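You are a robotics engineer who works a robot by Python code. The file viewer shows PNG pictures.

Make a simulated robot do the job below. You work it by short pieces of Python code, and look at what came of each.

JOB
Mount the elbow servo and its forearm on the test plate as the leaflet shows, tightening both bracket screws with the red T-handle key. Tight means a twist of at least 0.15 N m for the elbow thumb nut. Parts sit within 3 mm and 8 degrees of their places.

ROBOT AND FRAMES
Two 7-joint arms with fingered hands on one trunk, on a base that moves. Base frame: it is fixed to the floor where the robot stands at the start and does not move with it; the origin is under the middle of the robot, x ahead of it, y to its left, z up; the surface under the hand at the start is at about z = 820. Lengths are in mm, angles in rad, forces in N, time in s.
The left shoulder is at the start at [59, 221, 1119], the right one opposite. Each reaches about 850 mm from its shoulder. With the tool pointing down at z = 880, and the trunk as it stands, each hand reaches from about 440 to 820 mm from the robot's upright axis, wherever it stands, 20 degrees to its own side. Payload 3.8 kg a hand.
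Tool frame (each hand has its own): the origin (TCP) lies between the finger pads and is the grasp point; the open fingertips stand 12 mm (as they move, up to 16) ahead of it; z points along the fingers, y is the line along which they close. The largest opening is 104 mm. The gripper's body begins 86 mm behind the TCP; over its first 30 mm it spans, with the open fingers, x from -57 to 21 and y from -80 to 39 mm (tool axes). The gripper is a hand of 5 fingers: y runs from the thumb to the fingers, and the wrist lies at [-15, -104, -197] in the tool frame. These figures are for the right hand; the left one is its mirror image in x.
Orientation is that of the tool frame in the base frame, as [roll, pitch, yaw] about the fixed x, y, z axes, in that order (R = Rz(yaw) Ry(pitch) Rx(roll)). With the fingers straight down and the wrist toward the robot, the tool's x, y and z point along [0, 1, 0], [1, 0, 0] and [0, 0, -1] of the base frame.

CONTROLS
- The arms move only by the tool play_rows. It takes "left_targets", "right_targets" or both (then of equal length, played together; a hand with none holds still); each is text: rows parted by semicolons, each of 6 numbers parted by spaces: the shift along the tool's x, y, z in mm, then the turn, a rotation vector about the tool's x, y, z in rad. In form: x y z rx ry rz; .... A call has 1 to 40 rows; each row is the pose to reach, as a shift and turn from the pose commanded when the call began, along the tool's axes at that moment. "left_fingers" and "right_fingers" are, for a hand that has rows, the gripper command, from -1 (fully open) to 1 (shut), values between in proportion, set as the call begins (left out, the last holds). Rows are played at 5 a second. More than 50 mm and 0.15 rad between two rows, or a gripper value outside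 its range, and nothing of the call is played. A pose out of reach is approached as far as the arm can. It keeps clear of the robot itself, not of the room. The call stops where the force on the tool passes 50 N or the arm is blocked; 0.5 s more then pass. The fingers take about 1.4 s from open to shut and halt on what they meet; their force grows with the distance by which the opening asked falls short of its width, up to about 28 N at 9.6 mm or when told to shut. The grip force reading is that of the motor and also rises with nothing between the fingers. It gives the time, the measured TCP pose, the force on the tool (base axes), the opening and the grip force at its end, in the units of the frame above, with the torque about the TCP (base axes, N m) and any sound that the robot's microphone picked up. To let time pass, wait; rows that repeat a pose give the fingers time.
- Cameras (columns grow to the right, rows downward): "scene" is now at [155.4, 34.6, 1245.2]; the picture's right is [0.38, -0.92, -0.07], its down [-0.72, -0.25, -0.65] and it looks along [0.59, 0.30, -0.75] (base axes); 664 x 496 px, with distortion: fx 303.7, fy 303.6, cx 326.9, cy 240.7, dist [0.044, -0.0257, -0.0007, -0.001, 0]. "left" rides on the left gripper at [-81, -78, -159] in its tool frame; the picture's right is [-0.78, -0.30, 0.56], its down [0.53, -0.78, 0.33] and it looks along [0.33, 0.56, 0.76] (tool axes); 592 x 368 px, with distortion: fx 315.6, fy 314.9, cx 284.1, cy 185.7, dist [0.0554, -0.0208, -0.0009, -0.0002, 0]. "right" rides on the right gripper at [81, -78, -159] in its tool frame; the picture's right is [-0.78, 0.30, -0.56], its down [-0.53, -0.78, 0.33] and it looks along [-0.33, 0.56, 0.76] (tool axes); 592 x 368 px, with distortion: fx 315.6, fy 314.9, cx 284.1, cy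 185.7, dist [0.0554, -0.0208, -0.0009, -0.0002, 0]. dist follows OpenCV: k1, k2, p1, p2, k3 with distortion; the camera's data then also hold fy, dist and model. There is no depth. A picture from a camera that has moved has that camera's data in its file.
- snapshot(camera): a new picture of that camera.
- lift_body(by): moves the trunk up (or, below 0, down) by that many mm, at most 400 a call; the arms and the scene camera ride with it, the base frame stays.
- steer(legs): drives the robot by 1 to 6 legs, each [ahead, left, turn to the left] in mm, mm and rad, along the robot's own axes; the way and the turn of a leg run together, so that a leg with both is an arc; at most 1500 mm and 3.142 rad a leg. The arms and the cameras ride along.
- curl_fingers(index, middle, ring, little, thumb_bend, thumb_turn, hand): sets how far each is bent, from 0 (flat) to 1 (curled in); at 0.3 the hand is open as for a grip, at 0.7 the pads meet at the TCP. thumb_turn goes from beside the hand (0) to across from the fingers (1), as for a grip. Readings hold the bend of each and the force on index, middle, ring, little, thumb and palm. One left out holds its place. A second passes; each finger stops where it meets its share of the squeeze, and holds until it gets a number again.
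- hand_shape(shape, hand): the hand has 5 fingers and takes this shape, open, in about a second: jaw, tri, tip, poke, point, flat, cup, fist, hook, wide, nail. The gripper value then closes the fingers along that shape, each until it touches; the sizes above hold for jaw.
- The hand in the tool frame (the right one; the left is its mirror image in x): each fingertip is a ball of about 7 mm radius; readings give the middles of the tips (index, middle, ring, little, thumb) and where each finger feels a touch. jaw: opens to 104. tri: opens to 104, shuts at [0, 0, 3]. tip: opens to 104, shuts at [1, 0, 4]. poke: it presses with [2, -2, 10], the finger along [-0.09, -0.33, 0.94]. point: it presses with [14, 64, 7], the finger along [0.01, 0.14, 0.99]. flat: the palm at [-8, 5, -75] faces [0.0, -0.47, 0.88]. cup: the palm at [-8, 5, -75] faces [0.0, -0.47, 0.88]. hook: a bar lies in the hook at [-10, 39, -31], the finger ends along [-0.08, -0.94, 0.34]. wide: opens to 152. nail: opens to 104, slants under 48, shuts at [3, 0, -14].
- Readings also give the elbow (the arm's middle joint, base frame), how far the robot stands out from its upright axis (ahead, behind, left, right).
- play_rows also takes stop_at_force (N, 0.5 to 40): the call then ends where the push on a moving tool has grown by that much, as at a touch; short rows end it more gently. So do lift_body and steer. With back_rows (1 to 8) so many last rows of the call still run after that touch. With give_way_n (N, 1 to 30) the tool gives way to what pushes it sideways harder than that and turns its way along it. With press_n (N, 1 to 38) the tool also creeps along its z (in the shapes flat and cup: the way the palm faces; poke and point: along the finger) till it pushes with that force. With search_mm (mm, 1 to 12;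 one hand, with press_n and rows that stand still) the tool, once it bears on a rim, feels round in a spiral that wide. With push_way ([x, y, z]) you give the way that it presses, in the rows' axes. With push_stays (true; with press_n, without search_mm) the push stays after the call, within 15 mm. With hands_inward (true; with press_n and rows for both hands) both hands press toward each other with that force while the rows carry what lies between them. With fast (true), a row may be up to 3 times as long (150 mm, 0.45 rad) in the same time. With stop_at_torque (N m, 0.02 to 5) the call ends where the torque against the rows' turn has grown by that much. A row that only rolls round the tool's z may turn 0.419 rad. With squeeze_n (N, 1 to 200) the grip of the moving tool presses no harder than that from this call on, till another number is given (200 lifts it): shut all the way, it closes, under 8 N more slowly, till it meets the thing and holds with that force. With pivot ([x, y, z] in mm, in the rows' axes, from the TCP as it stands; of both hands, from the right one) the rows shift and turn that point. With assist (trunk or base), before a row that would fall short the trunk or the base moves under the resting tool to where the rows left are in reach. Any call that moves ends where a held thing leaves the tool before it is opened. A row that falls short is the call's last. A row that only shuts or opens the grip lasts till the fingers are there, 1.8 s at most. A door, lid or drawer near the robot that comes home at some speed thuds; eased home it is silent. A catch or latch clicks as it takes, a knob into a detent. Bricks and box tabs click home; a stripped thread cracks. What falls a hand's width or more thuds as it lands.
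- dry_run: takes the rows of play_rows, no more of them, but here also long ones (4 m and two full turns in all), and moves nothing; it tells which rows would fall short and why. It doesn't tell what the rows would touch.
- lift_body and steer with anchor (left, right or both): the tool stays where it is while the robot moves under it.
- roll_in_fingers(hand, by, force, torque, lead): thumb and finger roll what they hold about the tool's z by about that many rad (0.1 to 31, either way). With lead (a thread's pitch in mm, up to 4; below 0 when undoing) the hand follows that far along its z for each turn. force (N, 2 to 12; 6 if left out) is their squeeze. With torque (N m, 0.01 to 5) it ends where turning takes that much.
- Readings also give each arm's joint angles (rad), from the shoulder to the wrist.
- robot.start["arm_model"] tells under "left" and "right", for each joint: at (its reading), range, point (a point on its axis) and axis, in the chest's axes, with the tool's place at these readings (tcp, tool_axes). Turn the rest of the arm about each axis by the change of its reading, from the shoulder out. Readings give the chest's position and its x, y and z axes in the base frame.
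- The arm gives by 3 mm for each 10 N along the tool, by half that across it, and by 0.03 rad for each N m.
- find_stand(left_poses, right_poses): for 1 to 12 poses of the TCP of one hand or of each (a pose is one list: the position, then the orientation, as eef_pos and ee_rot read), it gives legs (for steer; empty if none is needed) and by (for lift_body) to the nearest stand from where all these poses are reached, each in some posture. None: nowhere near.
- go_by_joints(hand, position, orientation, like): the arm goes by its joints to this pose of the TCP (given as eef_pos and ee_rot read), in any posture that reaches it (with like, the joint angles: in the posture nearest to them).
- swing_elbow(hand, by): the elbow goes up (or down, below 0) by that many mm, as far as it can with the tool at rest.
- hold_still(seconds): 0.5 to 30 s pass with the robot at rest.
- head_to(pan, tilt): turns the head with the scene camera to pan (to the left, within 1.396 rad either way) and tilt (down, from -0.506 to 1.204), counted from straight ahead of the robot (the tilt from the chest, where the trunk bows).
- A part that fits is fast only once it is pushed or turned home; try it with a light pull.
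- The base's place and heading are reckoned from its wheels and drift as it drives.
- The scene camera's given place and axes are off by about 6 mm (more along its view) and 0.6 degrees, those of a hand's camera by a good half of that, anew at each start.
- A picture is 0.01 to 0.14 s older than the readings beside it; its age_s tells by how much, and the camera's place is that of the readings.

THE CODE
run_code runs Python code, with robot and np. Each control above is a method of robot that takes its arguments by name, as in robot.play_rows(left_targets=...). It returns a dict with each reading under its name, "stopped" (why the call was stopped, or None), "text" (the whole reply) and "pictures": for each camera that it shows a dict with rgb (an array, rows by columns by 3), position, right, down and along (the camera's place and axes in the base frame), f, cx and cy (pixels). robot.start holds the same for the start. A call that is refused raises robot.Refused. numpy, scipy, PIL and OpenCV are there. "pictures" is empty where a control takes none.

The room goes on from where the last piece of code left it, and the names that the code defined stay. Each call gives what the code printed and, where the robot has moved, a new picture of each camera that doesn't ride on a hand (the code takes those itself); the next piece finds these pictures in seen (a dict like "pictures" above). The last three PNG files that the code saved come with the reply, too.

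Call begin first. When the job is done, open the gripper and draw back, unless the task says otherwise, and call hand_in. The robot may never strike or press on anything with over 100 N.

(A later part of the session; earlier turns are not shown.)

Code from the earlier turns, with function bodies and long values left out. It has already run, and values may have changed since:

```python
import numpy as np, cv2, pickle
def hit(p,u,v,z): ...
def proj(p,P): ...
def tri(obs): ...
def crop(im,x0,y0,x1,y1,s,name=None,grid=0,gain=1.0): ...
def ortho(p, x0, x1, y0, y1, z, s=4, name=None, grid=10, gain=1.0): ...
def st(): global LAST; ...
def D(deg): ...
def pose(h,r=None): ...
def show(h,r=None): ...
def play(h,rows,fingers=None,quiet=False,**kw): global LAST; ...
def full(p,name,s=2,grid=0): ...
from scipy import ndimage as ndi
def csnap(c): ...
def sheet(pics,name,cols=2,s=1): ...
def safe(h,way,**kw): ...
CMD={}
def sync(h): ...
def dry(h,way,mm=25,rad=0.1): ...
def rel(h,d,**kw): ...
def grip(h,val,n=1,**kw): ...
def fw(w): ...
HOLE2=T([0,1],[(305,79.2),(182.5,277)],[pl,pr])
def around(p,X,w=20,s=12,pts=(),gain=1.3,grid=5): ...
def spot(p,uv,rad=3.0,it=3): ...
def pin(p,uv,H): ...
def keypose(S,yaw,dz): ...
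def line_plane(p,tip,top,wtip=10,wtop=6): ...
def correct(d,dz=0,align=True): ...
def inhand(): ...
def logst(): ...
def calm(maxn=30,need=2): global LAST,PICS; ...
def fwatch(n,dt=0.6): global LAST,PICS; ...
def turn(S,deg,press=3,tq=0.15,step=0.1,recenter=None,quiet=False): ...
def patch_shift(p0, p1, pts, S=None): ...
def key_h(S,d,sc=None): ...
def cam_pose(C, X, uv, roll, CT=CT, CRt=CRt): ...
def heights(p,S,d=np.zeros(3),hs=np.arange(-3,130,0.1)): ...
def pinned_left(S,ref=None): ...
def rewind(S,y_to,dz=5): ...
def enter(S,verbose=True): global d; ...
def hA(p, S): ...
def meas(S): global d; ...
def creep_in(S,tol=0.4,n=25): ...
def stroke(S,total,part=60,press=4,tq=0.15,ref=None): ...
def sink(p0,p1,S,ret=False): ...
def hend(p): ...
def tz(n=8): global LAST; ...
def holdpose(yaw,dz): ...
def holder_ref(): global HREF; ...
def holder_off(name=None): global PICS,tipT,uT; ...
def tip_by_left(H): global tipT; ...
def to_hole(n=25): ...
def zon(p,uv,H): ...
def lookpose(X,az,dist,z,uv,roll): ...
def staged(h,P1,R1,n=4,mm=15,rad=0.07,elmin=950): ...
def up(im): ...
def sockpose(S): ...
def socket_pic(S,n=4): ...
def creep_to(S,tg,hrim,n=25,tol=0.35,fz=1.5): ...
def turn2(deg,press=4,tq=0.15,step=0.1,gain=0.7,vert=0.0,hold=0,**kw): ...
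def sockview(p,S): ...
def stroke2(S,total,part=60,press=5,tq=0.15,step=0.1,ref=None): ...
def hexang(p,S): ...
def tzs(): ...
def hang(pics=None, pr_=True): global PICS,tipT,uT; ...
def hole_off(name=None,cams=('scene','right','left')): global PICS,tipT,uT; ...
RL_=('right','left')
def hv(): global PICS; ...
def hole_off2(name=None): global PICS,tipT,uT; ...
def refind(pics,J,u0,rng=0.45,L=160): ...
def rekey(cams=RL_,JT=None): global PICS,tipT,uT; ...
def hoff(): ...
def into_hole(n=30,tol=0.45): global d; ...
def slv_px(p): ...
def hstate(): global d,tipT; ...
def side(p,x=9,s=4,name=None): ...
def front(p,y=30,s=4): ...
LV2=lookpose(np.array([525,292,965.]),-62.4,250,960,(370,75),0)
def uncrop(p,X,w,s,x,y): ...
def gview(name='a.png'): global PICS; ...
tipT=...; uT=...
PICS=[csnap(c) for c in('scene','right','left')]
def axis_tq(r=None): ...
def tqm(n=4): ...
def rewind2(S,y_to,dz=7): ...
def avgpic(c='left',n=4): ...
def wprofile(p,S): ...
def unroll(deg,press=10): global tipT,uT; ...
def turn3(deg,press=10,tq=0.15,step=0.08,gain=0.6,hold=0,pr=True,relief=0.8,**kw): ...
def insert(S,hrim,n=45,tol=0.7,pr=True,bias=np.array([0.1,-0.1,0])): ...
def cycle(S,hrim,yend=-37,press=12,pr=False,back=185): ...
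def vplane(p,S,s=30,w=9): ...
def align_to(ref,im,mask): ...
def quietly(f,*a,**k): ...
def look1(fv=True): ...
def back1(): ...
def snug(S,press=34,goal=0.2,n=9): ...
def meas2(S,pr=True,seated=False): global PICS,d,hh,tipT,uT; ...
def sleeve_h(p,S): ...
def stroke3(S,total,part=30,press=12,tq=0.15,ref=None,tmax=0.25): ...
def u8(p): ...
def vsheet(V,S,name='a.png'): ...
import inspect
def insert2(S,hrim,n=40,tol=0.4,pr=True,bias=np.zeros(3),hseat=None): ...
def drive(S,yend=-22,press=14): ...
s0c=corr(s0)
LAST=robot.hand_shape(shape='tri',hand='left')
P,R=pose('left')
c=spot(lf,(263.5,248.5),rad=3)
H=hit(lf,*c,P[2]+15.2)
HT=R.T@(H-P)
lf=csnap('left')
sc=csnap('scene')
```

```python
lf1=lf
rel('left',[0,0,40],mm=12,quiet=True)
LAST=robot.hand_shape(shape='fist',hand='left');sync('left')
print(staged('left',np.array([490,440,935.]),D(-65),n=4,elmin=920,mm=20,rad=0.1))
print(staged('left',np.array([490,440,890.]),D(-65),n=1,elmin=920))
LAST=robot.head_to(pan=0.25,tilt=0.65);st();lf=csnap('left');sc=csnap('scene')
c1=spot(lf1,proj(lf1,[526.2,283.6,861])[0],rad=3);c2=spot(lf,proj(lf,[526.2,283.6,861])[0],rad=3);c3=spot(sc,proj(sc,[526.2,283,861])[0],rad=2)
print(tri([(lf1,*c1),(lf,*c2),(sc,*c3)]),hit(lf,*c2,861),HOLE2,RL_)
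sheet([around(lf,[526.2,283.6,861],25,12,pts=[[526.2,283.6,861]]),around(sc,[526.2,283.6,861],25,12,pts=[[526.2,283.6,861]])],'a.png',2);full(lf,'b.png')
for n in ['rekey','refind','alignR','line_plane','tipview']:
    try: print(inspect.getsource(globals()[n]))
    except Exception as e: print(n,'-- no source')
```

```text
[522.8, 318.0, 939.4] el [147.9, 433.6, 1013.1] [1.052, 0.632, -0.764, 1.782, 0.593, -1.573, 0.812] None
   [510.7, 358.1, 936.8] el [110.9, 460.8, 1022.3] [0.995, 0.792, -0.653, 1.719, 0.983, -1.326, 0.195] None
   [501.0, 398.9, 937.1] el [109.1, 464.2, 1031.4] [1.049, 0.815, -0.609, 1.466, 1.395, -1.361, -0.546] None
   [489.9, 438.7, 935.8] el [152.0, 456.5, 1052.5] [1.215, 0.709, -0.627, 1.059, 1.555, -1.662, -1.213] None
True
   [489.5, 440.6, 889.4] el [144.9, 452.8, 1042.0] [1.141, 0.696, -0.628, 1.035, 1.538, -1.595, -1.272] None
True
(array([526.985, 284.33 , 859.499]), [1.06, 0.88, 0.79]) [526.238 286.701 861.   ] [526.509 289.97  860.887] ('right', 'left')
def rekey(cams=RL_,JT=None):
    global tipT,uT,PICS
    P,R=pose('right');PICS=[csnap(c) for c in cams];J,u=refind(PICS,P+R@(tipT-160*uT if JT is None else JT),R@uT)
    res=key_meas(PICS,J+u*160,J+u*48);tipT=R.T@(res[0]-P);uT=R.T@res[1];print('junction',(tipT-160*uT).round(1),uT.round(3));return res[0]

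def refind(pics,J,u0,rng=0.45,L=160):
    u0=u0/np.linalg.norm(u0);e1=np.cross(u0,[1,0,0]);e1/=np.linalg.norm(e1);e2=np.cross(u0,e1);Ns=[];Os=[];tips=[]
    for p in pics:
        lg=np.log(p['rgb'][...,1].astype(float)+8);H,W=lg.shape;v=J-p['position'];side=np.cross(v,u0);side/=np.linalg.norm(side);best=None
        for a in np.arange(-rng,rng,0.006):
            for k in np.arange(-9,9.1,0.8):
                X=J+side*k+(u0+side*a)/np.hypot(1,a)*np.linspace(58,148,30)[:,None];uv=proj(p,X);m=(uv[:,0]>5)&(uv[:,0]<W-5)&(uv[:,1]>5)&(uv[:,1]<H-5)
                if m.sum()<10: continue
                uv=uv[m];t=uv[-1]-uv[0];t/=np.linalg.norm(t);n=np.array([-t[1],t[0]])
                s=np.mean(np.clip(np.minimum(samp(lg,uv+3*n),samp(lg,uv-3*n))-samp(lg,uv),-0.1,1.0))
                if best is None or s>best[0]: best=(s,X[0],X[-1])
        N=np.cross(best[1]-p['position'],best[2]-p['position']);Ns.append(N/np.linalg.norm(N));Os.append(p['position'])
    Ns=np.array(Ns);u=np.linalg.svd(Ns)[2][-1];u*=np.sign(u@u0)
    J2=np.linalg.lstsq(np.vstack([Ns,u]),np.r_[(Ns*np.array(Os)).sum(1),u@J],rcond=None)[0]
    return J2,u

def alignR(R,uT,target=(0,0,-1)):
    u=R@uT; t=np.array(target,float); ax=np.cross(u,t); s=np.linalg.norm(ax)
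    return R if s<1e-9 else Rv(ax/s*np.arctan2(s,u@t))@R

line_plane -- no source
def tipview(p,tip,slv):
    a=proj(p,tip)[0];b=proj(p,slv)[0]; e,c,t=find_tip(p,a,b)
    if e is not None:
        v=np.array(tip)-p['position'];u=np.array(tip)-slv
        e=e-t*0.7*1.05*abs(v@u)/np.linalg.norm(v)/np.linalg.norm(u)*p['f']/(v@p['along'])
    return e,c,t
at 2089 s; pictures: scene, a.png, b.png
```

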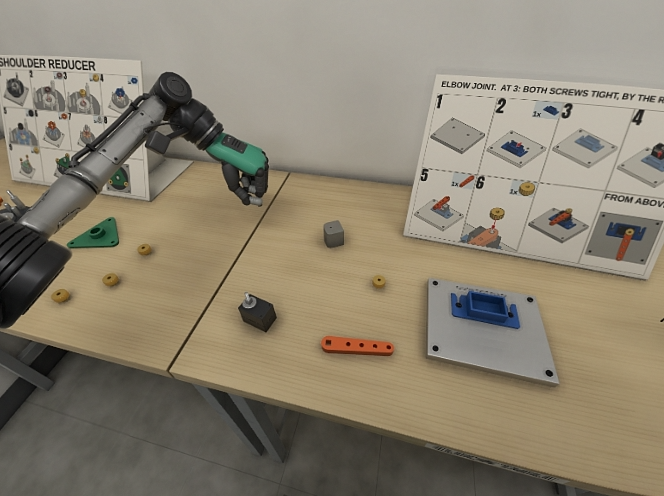

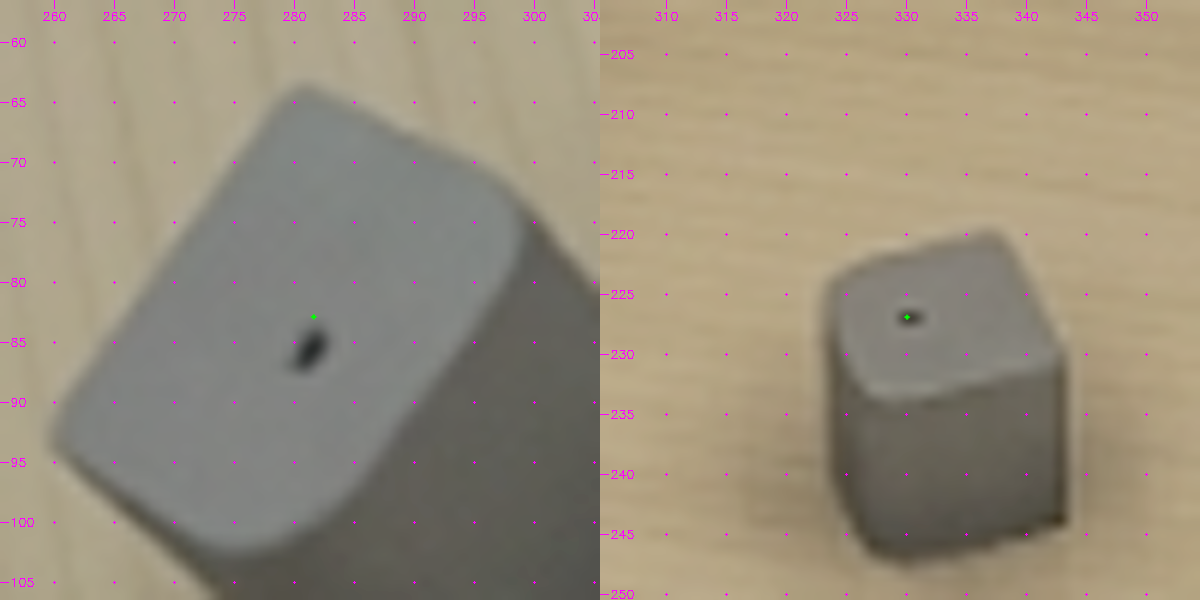

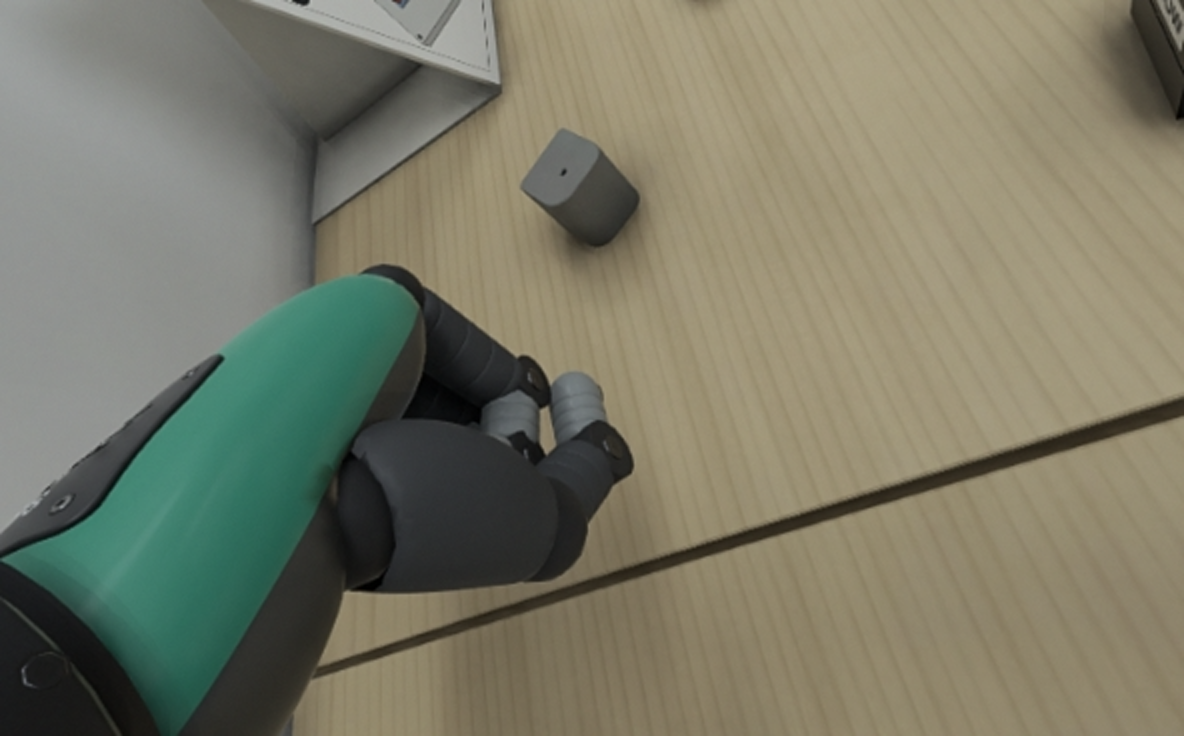

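```python
HOLE2=np.array([526.8,284.5,860.5]);sync('right')
Pk,Rk=holdpose(20,50);print(Pk)
print(dry('right',[(Pk,Rk)],mm=40,rad=0.14)['text'][:300])
print(staged('right',Pk,Rk,n=4,mm=18,rad=0.07,elmin=1000));st();show('right')
pr=csnap('right');pl=csnap('left');full(pr,'a.png');full(pl,'b.png')
```

```text
[ 528.066  308.98  1004.466]
every row is in reach
right fingertips at the last pose, as now bent (base frame): [[511.0, 308.0, 1067.0], [515.0, 290.0, 1069.0], [516.0, 272.0, 1074.0], [522.0, 256.0, 1074.0], [546.0, 367.0, 1060.0]]
   [505.9, -51.0, 1010.0] el [252.9, -448.2, 1094.3] [0.782, 1.321, -0.489, 2.201, 1.497, -0.916, 0.119] None
   [513.4, 68.2, 1009.0] el [339.5, -341.6, 1028.7] [1.044, 0.806, -0.759, 2.161, 0.871, -1.258, 0.623] None
   [520.8, 188.0, 1007.4] el [376.5, -209.3, 1023.0] [1.203, 0.358, -0.97, 1.885, 0.499, -1.457, 0.883] None
   [528.8, 309.8, 1003.6] el [364.3, -79.8, 1066.0] [1.398, -0.063, -1.157, 1.365, 0.337, -1.477, 1.127] None
True
[right] t=2110.4 P=[ 528.8  310.  1003.5] yaw=19.5 tilt=15.5 F=[0.0, -0.1, 0.5] T=[0.0, -0.01, 0.01] w=0.0 ff=[5.5, 3.2, 3.8, 17.7, 2.5, 6.9] el=[364.3, -79.8, 1066.0] stop=None
at 2110 s; pictures: scene, a.png, b.png
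```

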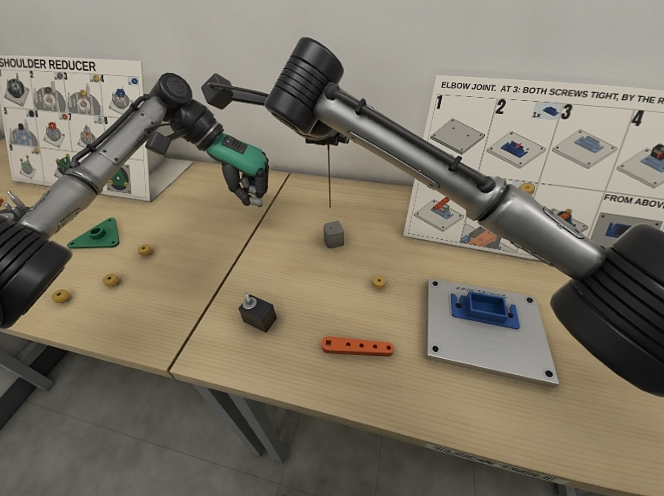

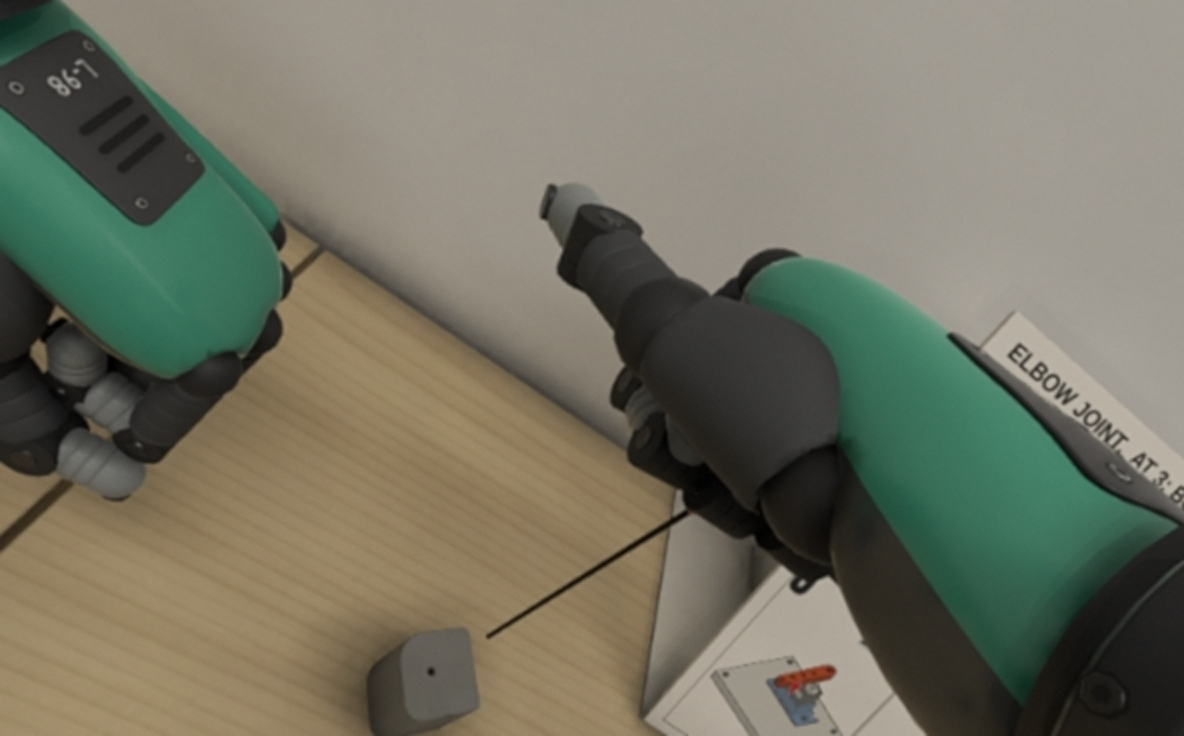

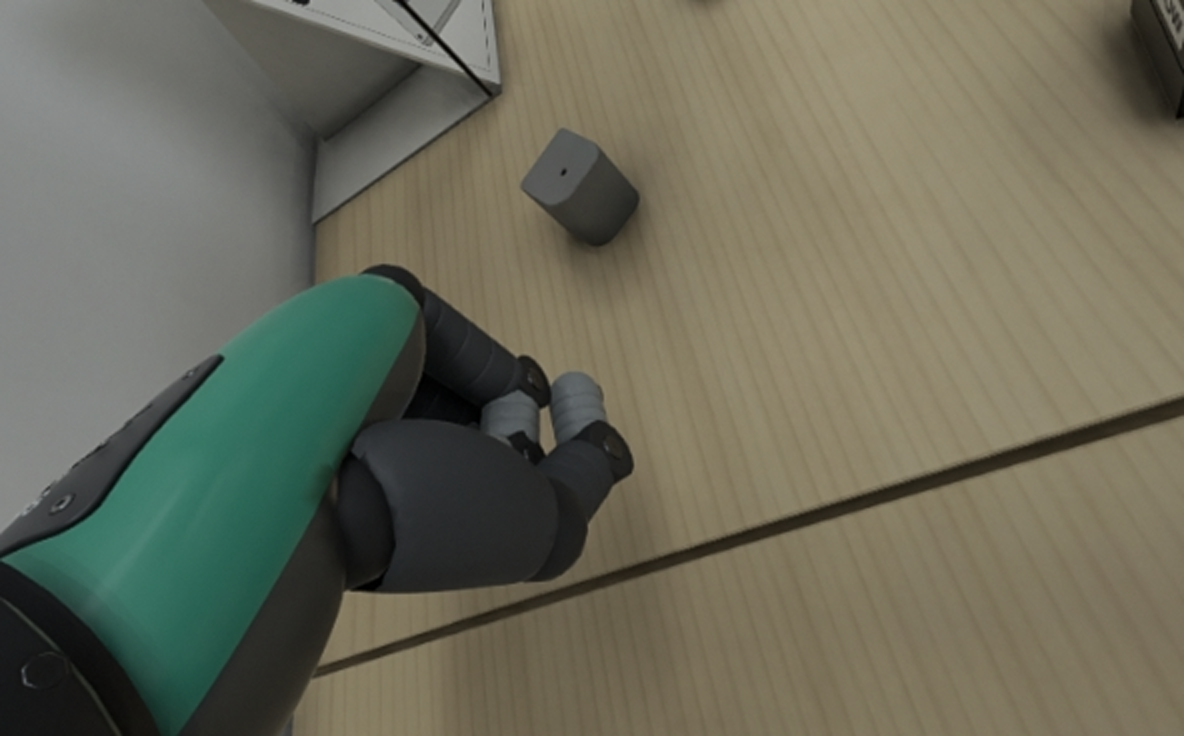

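```python
Pk,Rk=holdpose(20,14);safe('right',[(Pk,Rk)],mm=6,quiet=True,stop_at_force=4);st();show('right')
d=hole_off('a.png',cams=RL_);print(tipT,uT)
```

```text
[right] t=2112.7 P=[528.7 309.5 967.9] yaw=19.5 tilt=15.5 F=[-0.7, 0.2, 0.1] T=[0.01, 0.0, 0.02] w=0.0 ff=[5.6, 3.2, 3.8, 17.7, 2.5, 6.8] el=[370.2, -94.4, 1076.7] stop=None
2112.7 tip-hole [-1.42  0.36 16.23] dir [-0.003  0.   ] 876.734] [0.02, 0.02]  [5.6, 3.2, 3.8, 17.7, 2.5, 6.8]
[-27.094 -34.768  83.585] [-0.056 -0.263  0.963]
at 2113 s; pictures: scene, a.png
```

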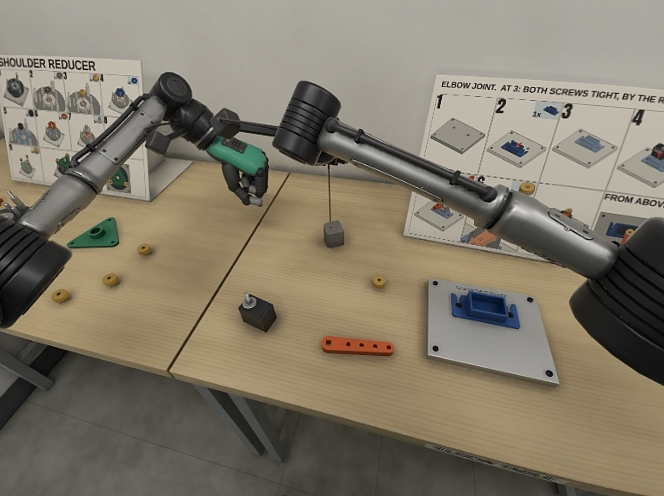

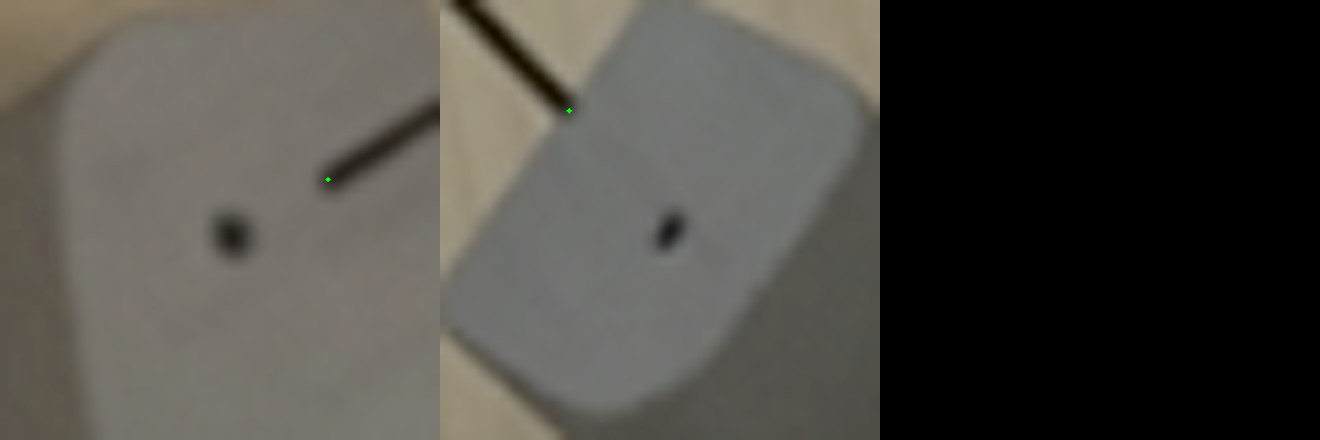

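```python
correct(np.r_[d[:2],0]*0.7,-6,align=False);st();d=hole_off('a.png',cams=RL_)
REFS={}
for p in PICS:
    uv=proj(p,HOLE2)[0];g=ndi.gaussian_filter(p['rgb'].astype(float).mean(2),0.8);lap=g-ndi.gaussian_filter(g,3)
    x0,y0=int(uv[0])-4,int(uv[1])-4;w=lap[y0:y0+9,x0:x0+9];j,i=np.unravel_index(np.argmin(w),w.shape)
    REFS[p['cam']]=pin(p,spot(p,(x0+i,y0+j),rad=2.5),HOLE2)
d=hoff();print(into_hole(n=25));show('right')
```

```text
2114.2 tip-hole [ 0.11  0.32 10.22] dir [ 0.001 -0.001] 1 870.717] [0.0, 0.0]  [5.7, 3.2, 3.8, 17.7, 2.5, 6.8]
2114.2 off [-0.07  0.27] dz 10.2 dir [-0. -0.] [5.7, 3.2] tipT [-26.7 -33.6  83.8]
2115.5 off [-0.33  0.3 ] dz 4.4 dir [ 0.001 -0.001] [5.6, 3.1] tipT [-26.4 -34.5  83.6]
2116.7 off [-0.47  0.16] dz 3.0 dir [-0.002  0.001] [5.6, 3.2] tipT [-26.4 -35.3  83.4]
2117.6 off [-0.15  0.32] dz 3.0 dir [-0.001  0.001] [5.7, 3.1] tipT [-27.7 -35.9  83.1]
2118.6 off [-0.32 -0.76] dz 1.3 dir [ 0.002 -0.004] [5.6, 3.2] tipT [-25.5 -34.   83.8]
2119.7 off [-0.07  0.  ] dz 1.6 dir [-0.  0.] [5.6, 3.2] tipT [-27.8 -35.3  83.3]
2120.6 off [0.11 0.18] dz 0.0 dir [-0.    -0.001] [5.6, 3.3] tipT [-26.8 -33.2  83.9]
2121.5 off [0.3  0.45] dz -0.4 dir [-0.001 -0.   ] [5.5, 3.2] tipT [-26.6 -33.9  83.8]
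2122.7 off [ 0.24 -0.37] dz -3.5 dir [ 0.    -0.001] [5.7, 3.1] tipT [-26.7 -34.7  83.5]
2123.6 off [ 0.41 -0.2 ] dz -4.7 dir [-0.002 -0.   ] [5.6, 3.3] tipT [-26.6 -34.5  83.6]
True
[right] t=2123.6 P=[530.4 308.4 946.9] yaw=19.5 tilt=15.5 F=[0.0, 0.4, 0.0] T=[0.02, -0.05, 0.03] w=0.0 ff=[5.6, 3.3, 3.8, 17.7, 2.4, 6.7] el=[368.2, -92.1, 1064.4] stop=None
at 2124 s; pictures: scene, a.png
```

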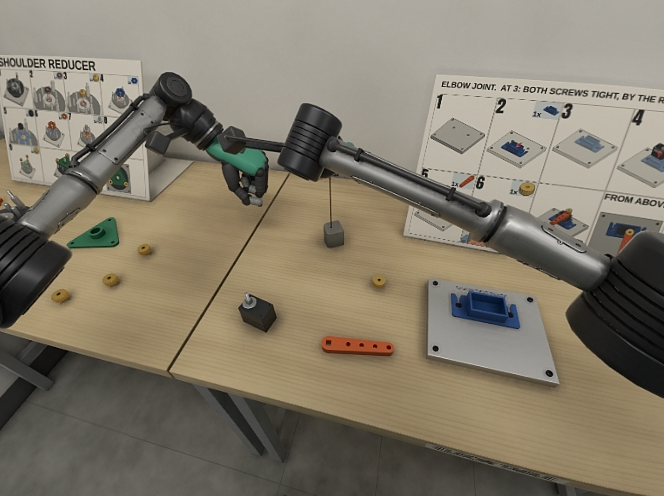

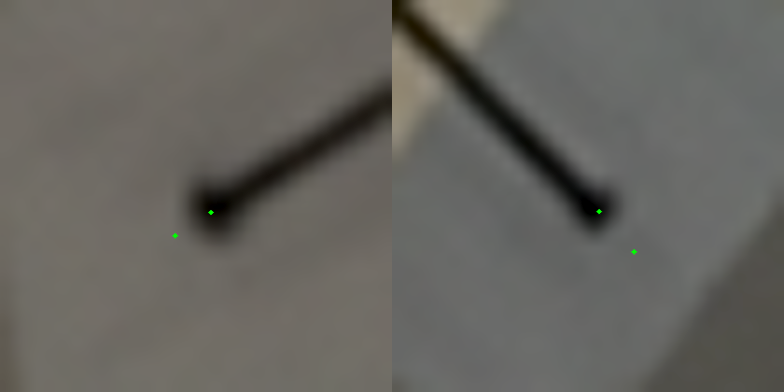

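```python
rel('right',[0,0,-14],mm=3,quiet=True,stop_at_force=3,g=0);st();show('right');d=hoff()
rel('right',[0,0,-18],mm=2,quiet=True,stop_at_force=3,g=0);show('right');st();show('right')
P,R=pose('right');print((P+R@tipT),LAST['right_touch'])
pr=csnap('right');pl=csnap('left');sc=csnap('scene');full(pl,'b.png');sheet([around(sc,[527,284,990],50,8,grid=10)],'a.png',1)
print(LV2)
```

```text
[right] t=2125.6 P=[529.8 309.1 932.1] yaw=19.5 tilt=15.5 F=[0.5, -0.1, -0.2] T=[0.01, -0.01, -0.02] w=0.0 ff=[5.6, 3.2, 3.7, 17.7, 2.4, 6.6] el=[366.9, -94.0, 1056.0] stop=None
2125.6 off [-0.06  0.69] dz -19.5 dir [-0.001 -0.002] [5.6, 3.2] tipT [-26.5 -34.3  83.7]
[right] t=2127.8 P=[529.8 309.4 920.5] yaw=19.5 tilt=15.4 F=[-0.8, 0.4, 0.8] T=[-0.02, -0.02, -0.04] w=0.0 ff=[6.2, 3.1, 4.2, 15.4, 2.5, 6.1] el=[366.5, -94.0, 1058.0] stop=stopped in row 8 (right hand): the force on the tool changed by as much as was asked; the commanded pose now lies on the row's line, as far along as the tool got
[right] t=2128.3 P=[529.9 309.5 920.4] yaw=19.5 tilt=15.5 F=[0.9, 1.6, 0.7] T=[-0.01, 0.0, 0.01] w=0.0 ff=[5.8, 3.2, 4.2, 15.9, 2.7, 6.4] el=[366.5, -94.0, 1058.0] stop=None
[526.813 285.548 829.317] [[10.8, 18.0, -64.6], [-10.3, 1.5, -67.9], [-20.9, 0.8, -45.3], [-46.0, 8.1, -68.8], [23.9, 10.9, -67.8]]
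(array([ 570.969,  415.05 , 1003.638]), array([[ 0.509, -0.172,  0.843],
       [ 0.352, -0.853, -0.386],
       [ 0.785,  0.493, -0.374]]))
at 2128 s; pictures: scene, b.png, a.png
```

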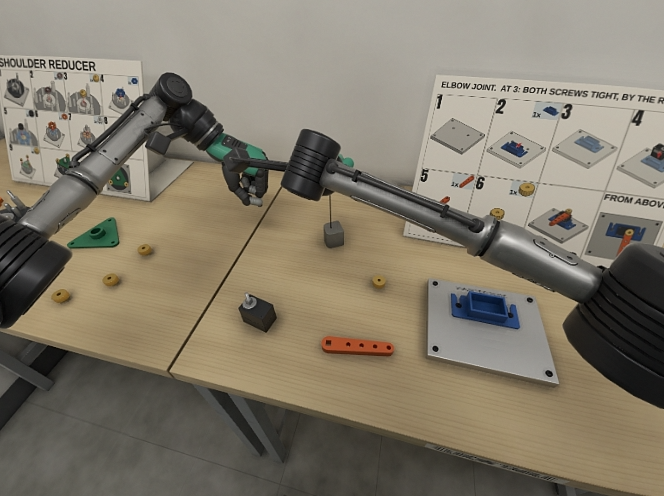

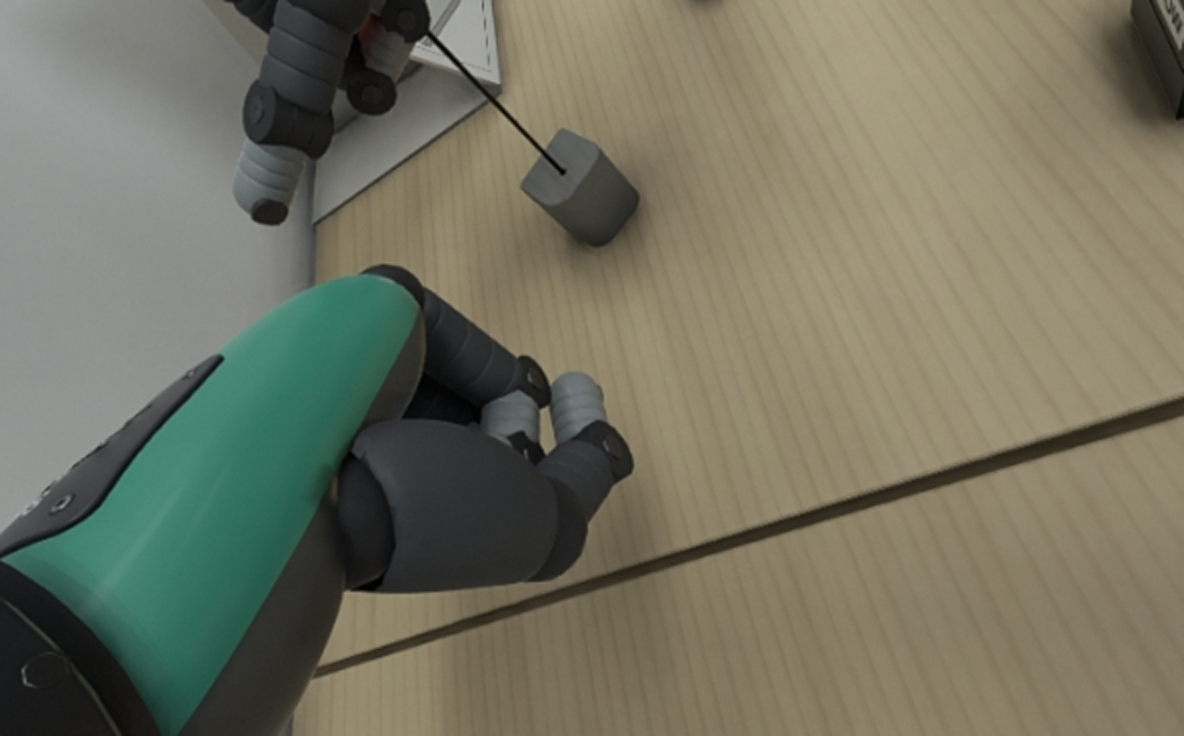

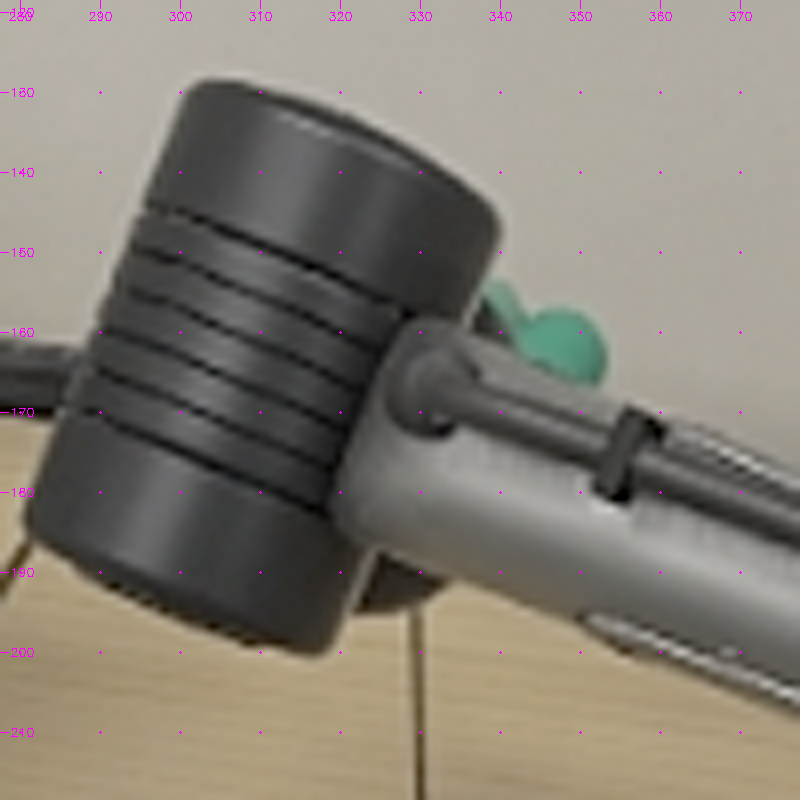

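```python
sync('left');Pl,Rl=CMD['left']
safe('left',[(Pl-Rl[:,1]*40,None),(Pl-Rl[:,1]*50+[0,0,70],None)],mm=12,quiet=True,stop_at_force=5);show('left')
sync('right');turn3(0,press=9,tq=None,hold=3,pr=False,gain=0);st();show('right')
def hv():
    p=csnap('left');return crop(p,150,0,400,220,2.4,gain=1.3)
V=[hv()]
for v in (0.8,0.6):
    play('right',[np.zeros(6)]*3,v,True);show('right');print(LAST['right_bend'],LAST['right_fingertips']);V.append(hv())
sheet(V,'a.png',3)
```

```text
[left] t=2133.1 P=[469.3 487.8 958. ] yaw=-64.8 tilt=0.1 F=[0.1, -0.1, -1.0] T=[0.01, -0.01, -0.04] w=96.0 ff=[0.1, 0.1, 0.0, 0.0, 0.1, 0.0] el=[144.8, 463.8, 1073.7] stop=None
[right] t=2135.1 P=[529.5 309.7 920. ] yaw=19.6 tilt=15.5 F=[-0.4, 0.7, 7.7] T=[-0.14, -0.01, 0.02] w=0.0 ff=[6.4, 2.7, 4.2, 18.3, 2.9, 10.2] el=[362.7, -97.3, 1056.5] stop=None
[right] t=2137.0 P=[529.3 308.5 922.7] yaw=19.6 tilt=15.4 F=[0.6, -0.1, 3.4] T=[-0.11, -0.05, 0.0] w=4.4 ff=[0.0, 0.1, 0.4, 0.2, 0.5, 3.7] el=[365.7, -94.3, 1058.2] stop=None
[0.93, 0.92, 0.92, 0.93, 0.76, 0.13] [[7.4, 3.0, -49.8], [-9.1, 3.3, -48.4], [-26.5, -0.9, -50.3], [-43.7, -2.4, -60.5], [50.0, 48.2, -42.7]]
[right] t=2137.8 P=[529.3 308.4 922.7] yaw=19.6 tilt=15.4 F=[0.5, 0.5, 4.1] T=[-0.09, 0.02, 0.0] w=7.6 ff=[0.0, 0.1, 0.2, 0.0, 0.0, 3.5] el=[365.7, -94.3, 1058.2] stop=None
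[0.9, 0.89, 0.88, 0.91, 0.78, 0.13] [[7.9, 4.3, -47.0], [-10.0, 4.9, -43.5], [-27.2, 1.2, -46.4], [-44.5, -1.0, -57.4], [48.6, 47.9, -41.6]]
at 2138 s; pictures: scene, a.png
```

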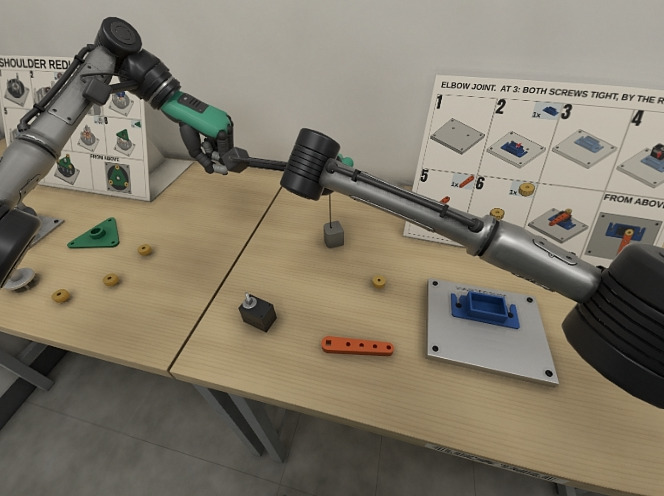

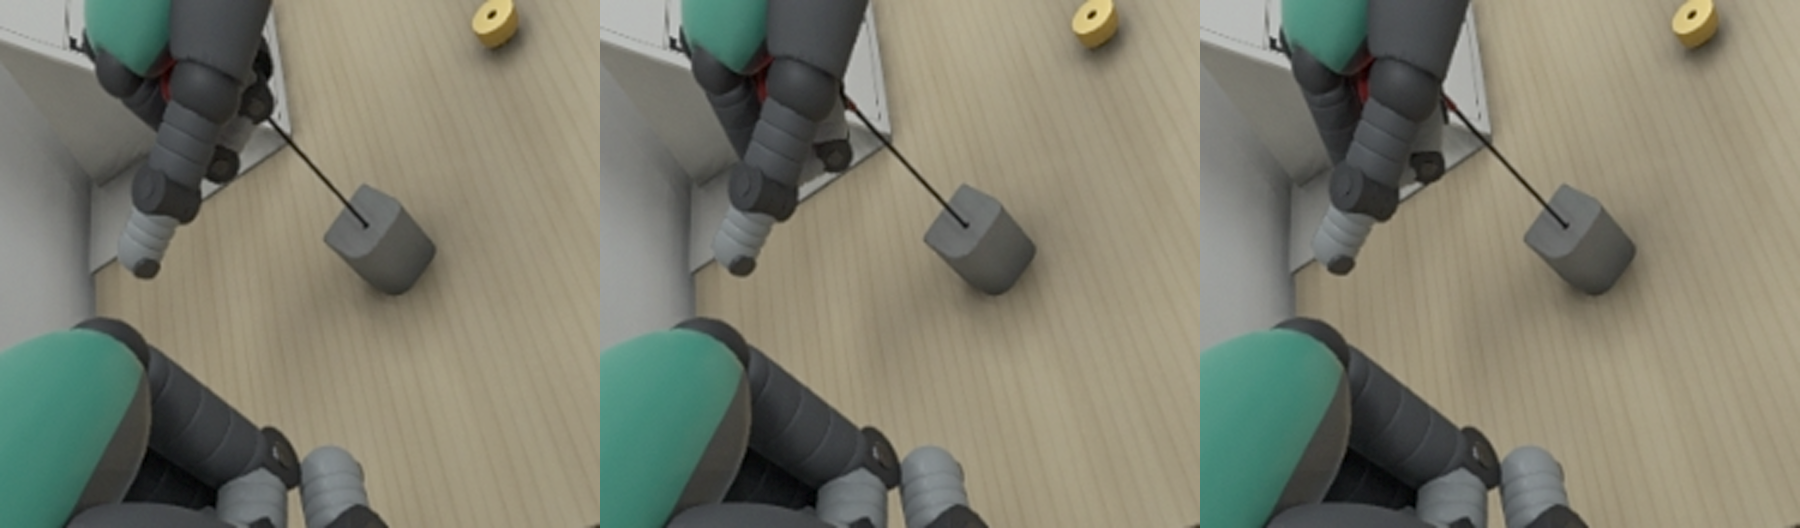

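```python
V=[]
for v in (0.3,0.0,-0.3,-0.6,-1.0):
    play('right',[np.zeros(6)]*3,v,True);show('right');print(LAST['right_bend'],LAST['right_fingertips']);V.append(hv())
sheet(V,'a.png',3)
```

```text
[right] t=2138.8 P=[529.3 308.5 922.7] yaw=19.6 tilt=15.4 F=[0.5, 0.6, 4.3] T=[-0.1, 0.0, 0.01] w=13.6 ff=[0.0, 0.0, 0.0, 0.0, 0.1, 3.6] el=[365.7, -94.3, 1058.2] stop=None
[0.85, 0.83, 0.83, 0.86, 0.78, 0.13] [[6.7, 8.0, -39.7], [-10.5, 8.0, -35.4], [-26.9, 5.0, -40.5], [-45.2, 0.7, -51.4], [48.6, 47.9, -41.6]]
[right] t=2139.8 P=[529.3 308.5 922.7] yaw=19.6 tilt=15.4 F=[0.1, 0.1, 3.9] T=[-0.13, 0.01, 0.0] w=19.9 ff=[0.0, 0.1, 0.0, 0.0, 0.0, 3.4] el=[365.7, -94.3, 1058.2] stop=None
[0.81, 0.79, 0.79, 0.82, 0.78, 0.13] [[7.0, 11.4, -32.8], [-9.6, 12.3, -29.3], [-27.2, 7.6, -33.5], [-44.1, 4.1, -45.5], [48.6, 47.9, -41.6]]
[right] t=2140.8 P=[529.3 308.5 922.7] yaw=19.6 tilt=15.4 F=[1.0, -0.5, 2.1] T=[-0.13, -0.01, 0.0] w=26.0 ff=[0.0, 0.1, 0.0, 0.1, 0.1, 3.6] el=[365.7, -94.3, 1058.2] stop=None
[0.77, 0.74, 0.76, 0.78, 0.78, 0.13] [[6.7, 15.2, -27.6], [-10.1, 18.0, -22.6], [-26.7, 12.7, -26.7], [-45.0, 8.1, -40.1], [48.6, 47.9, -41.6]]
[right] t=2141.8 P=[529.3 308.5 922.7] yaw=19.6 tilt=15.5 F=[0.4, 0.3, 3.2] T=[-0.13, 0.03, 0.0] w=32.1 ff=[0.0, 0.0, 0.0, 0.0, 0.1, 3.5] el=[365.7, -94.3, 1058.2] stop=None
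[0.72, 0.69, 0.71, 0.74, 0.78, 0.13] [[6.3, 22.2, -21.8], [-9.9, 24.6, -16.1], [-27.2, 20.8, -20.6], [-45.9, 13.4, -35.0], [48.6, 47.9, -41.6]]
[right] t=2142.8 P=[529.3 308.5 922.7] yaw=19.6 tilt=15.5 F=[-0.4, 0.7, 3.3] T=[-0.09, 0.0, 0.01] w=39.8 ff=[0.0, 0.0, 0.0, 0.0, 0.1, 3.5] el=[365.7, -94.3, 1058.2] stop=None
[0.59, 0.52, 0.58, 0.68, 0.78, 0.13] [[7.2, 32.8, -15.7], [-10.1, 37.2, -9.8], [-28.3, 31.4, -15.7], [-46.1, 20.9, -29.9], [48.6, 47.9, -41.6]]
at 2143 s; pictures: scene, a.png
```

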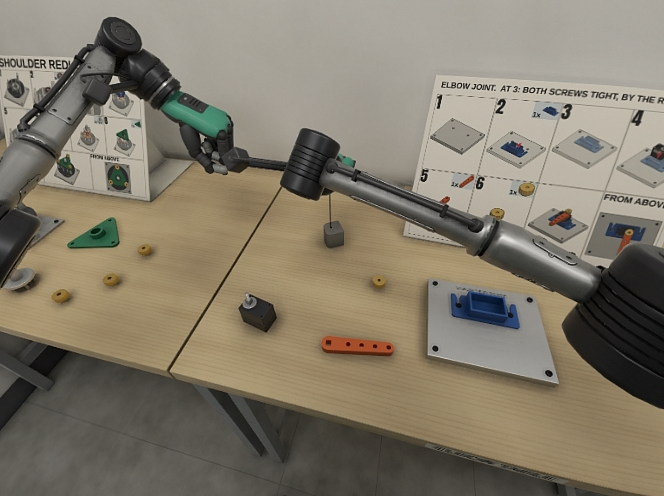

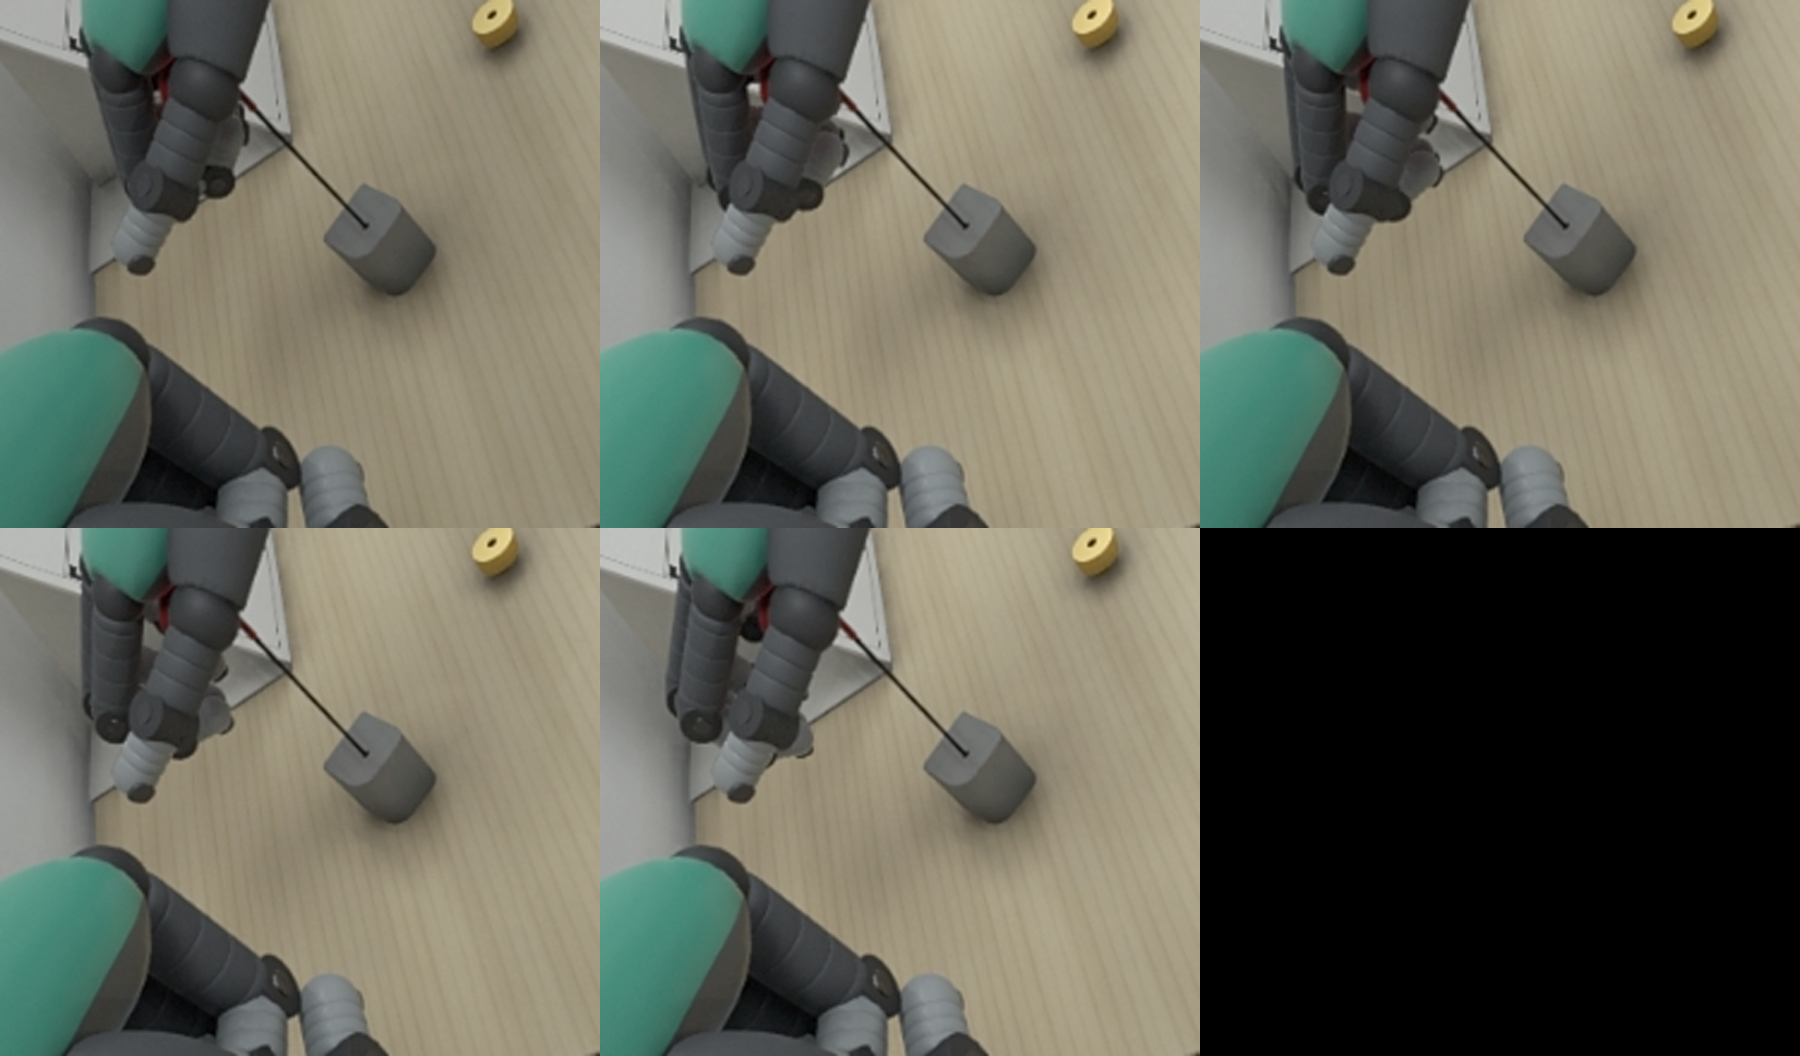

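```python
sync('right');V=[]
for dz,mm in ((5,1.5),(15,3),(25,5),(45,8)):
    rel('right',[0,0,dz],mm=mm,quiet=True);show('right');V.append(hv())
    if max(LAST['right_finger forces'])>0.8: print('touch');break
sheet(V,'a.png',3);pr=csnap('right');full(pr,'b.png')
```

```text
[right] t=2143.9 P=[529.3 308.2 920.6] yaw=19.6 tilt=15.4 F=[-0.4, -0.1, 3.4] T=[-0.09, 0.02, 0.0] w=39.8 ff=[0.0, 0.1, 0.1, 0.0, 0.0, 3.4] el=[367.7, -91.8, 1054.4] stop=None
touch
at 2144 s; pictures: scene, a.png, b.png
```

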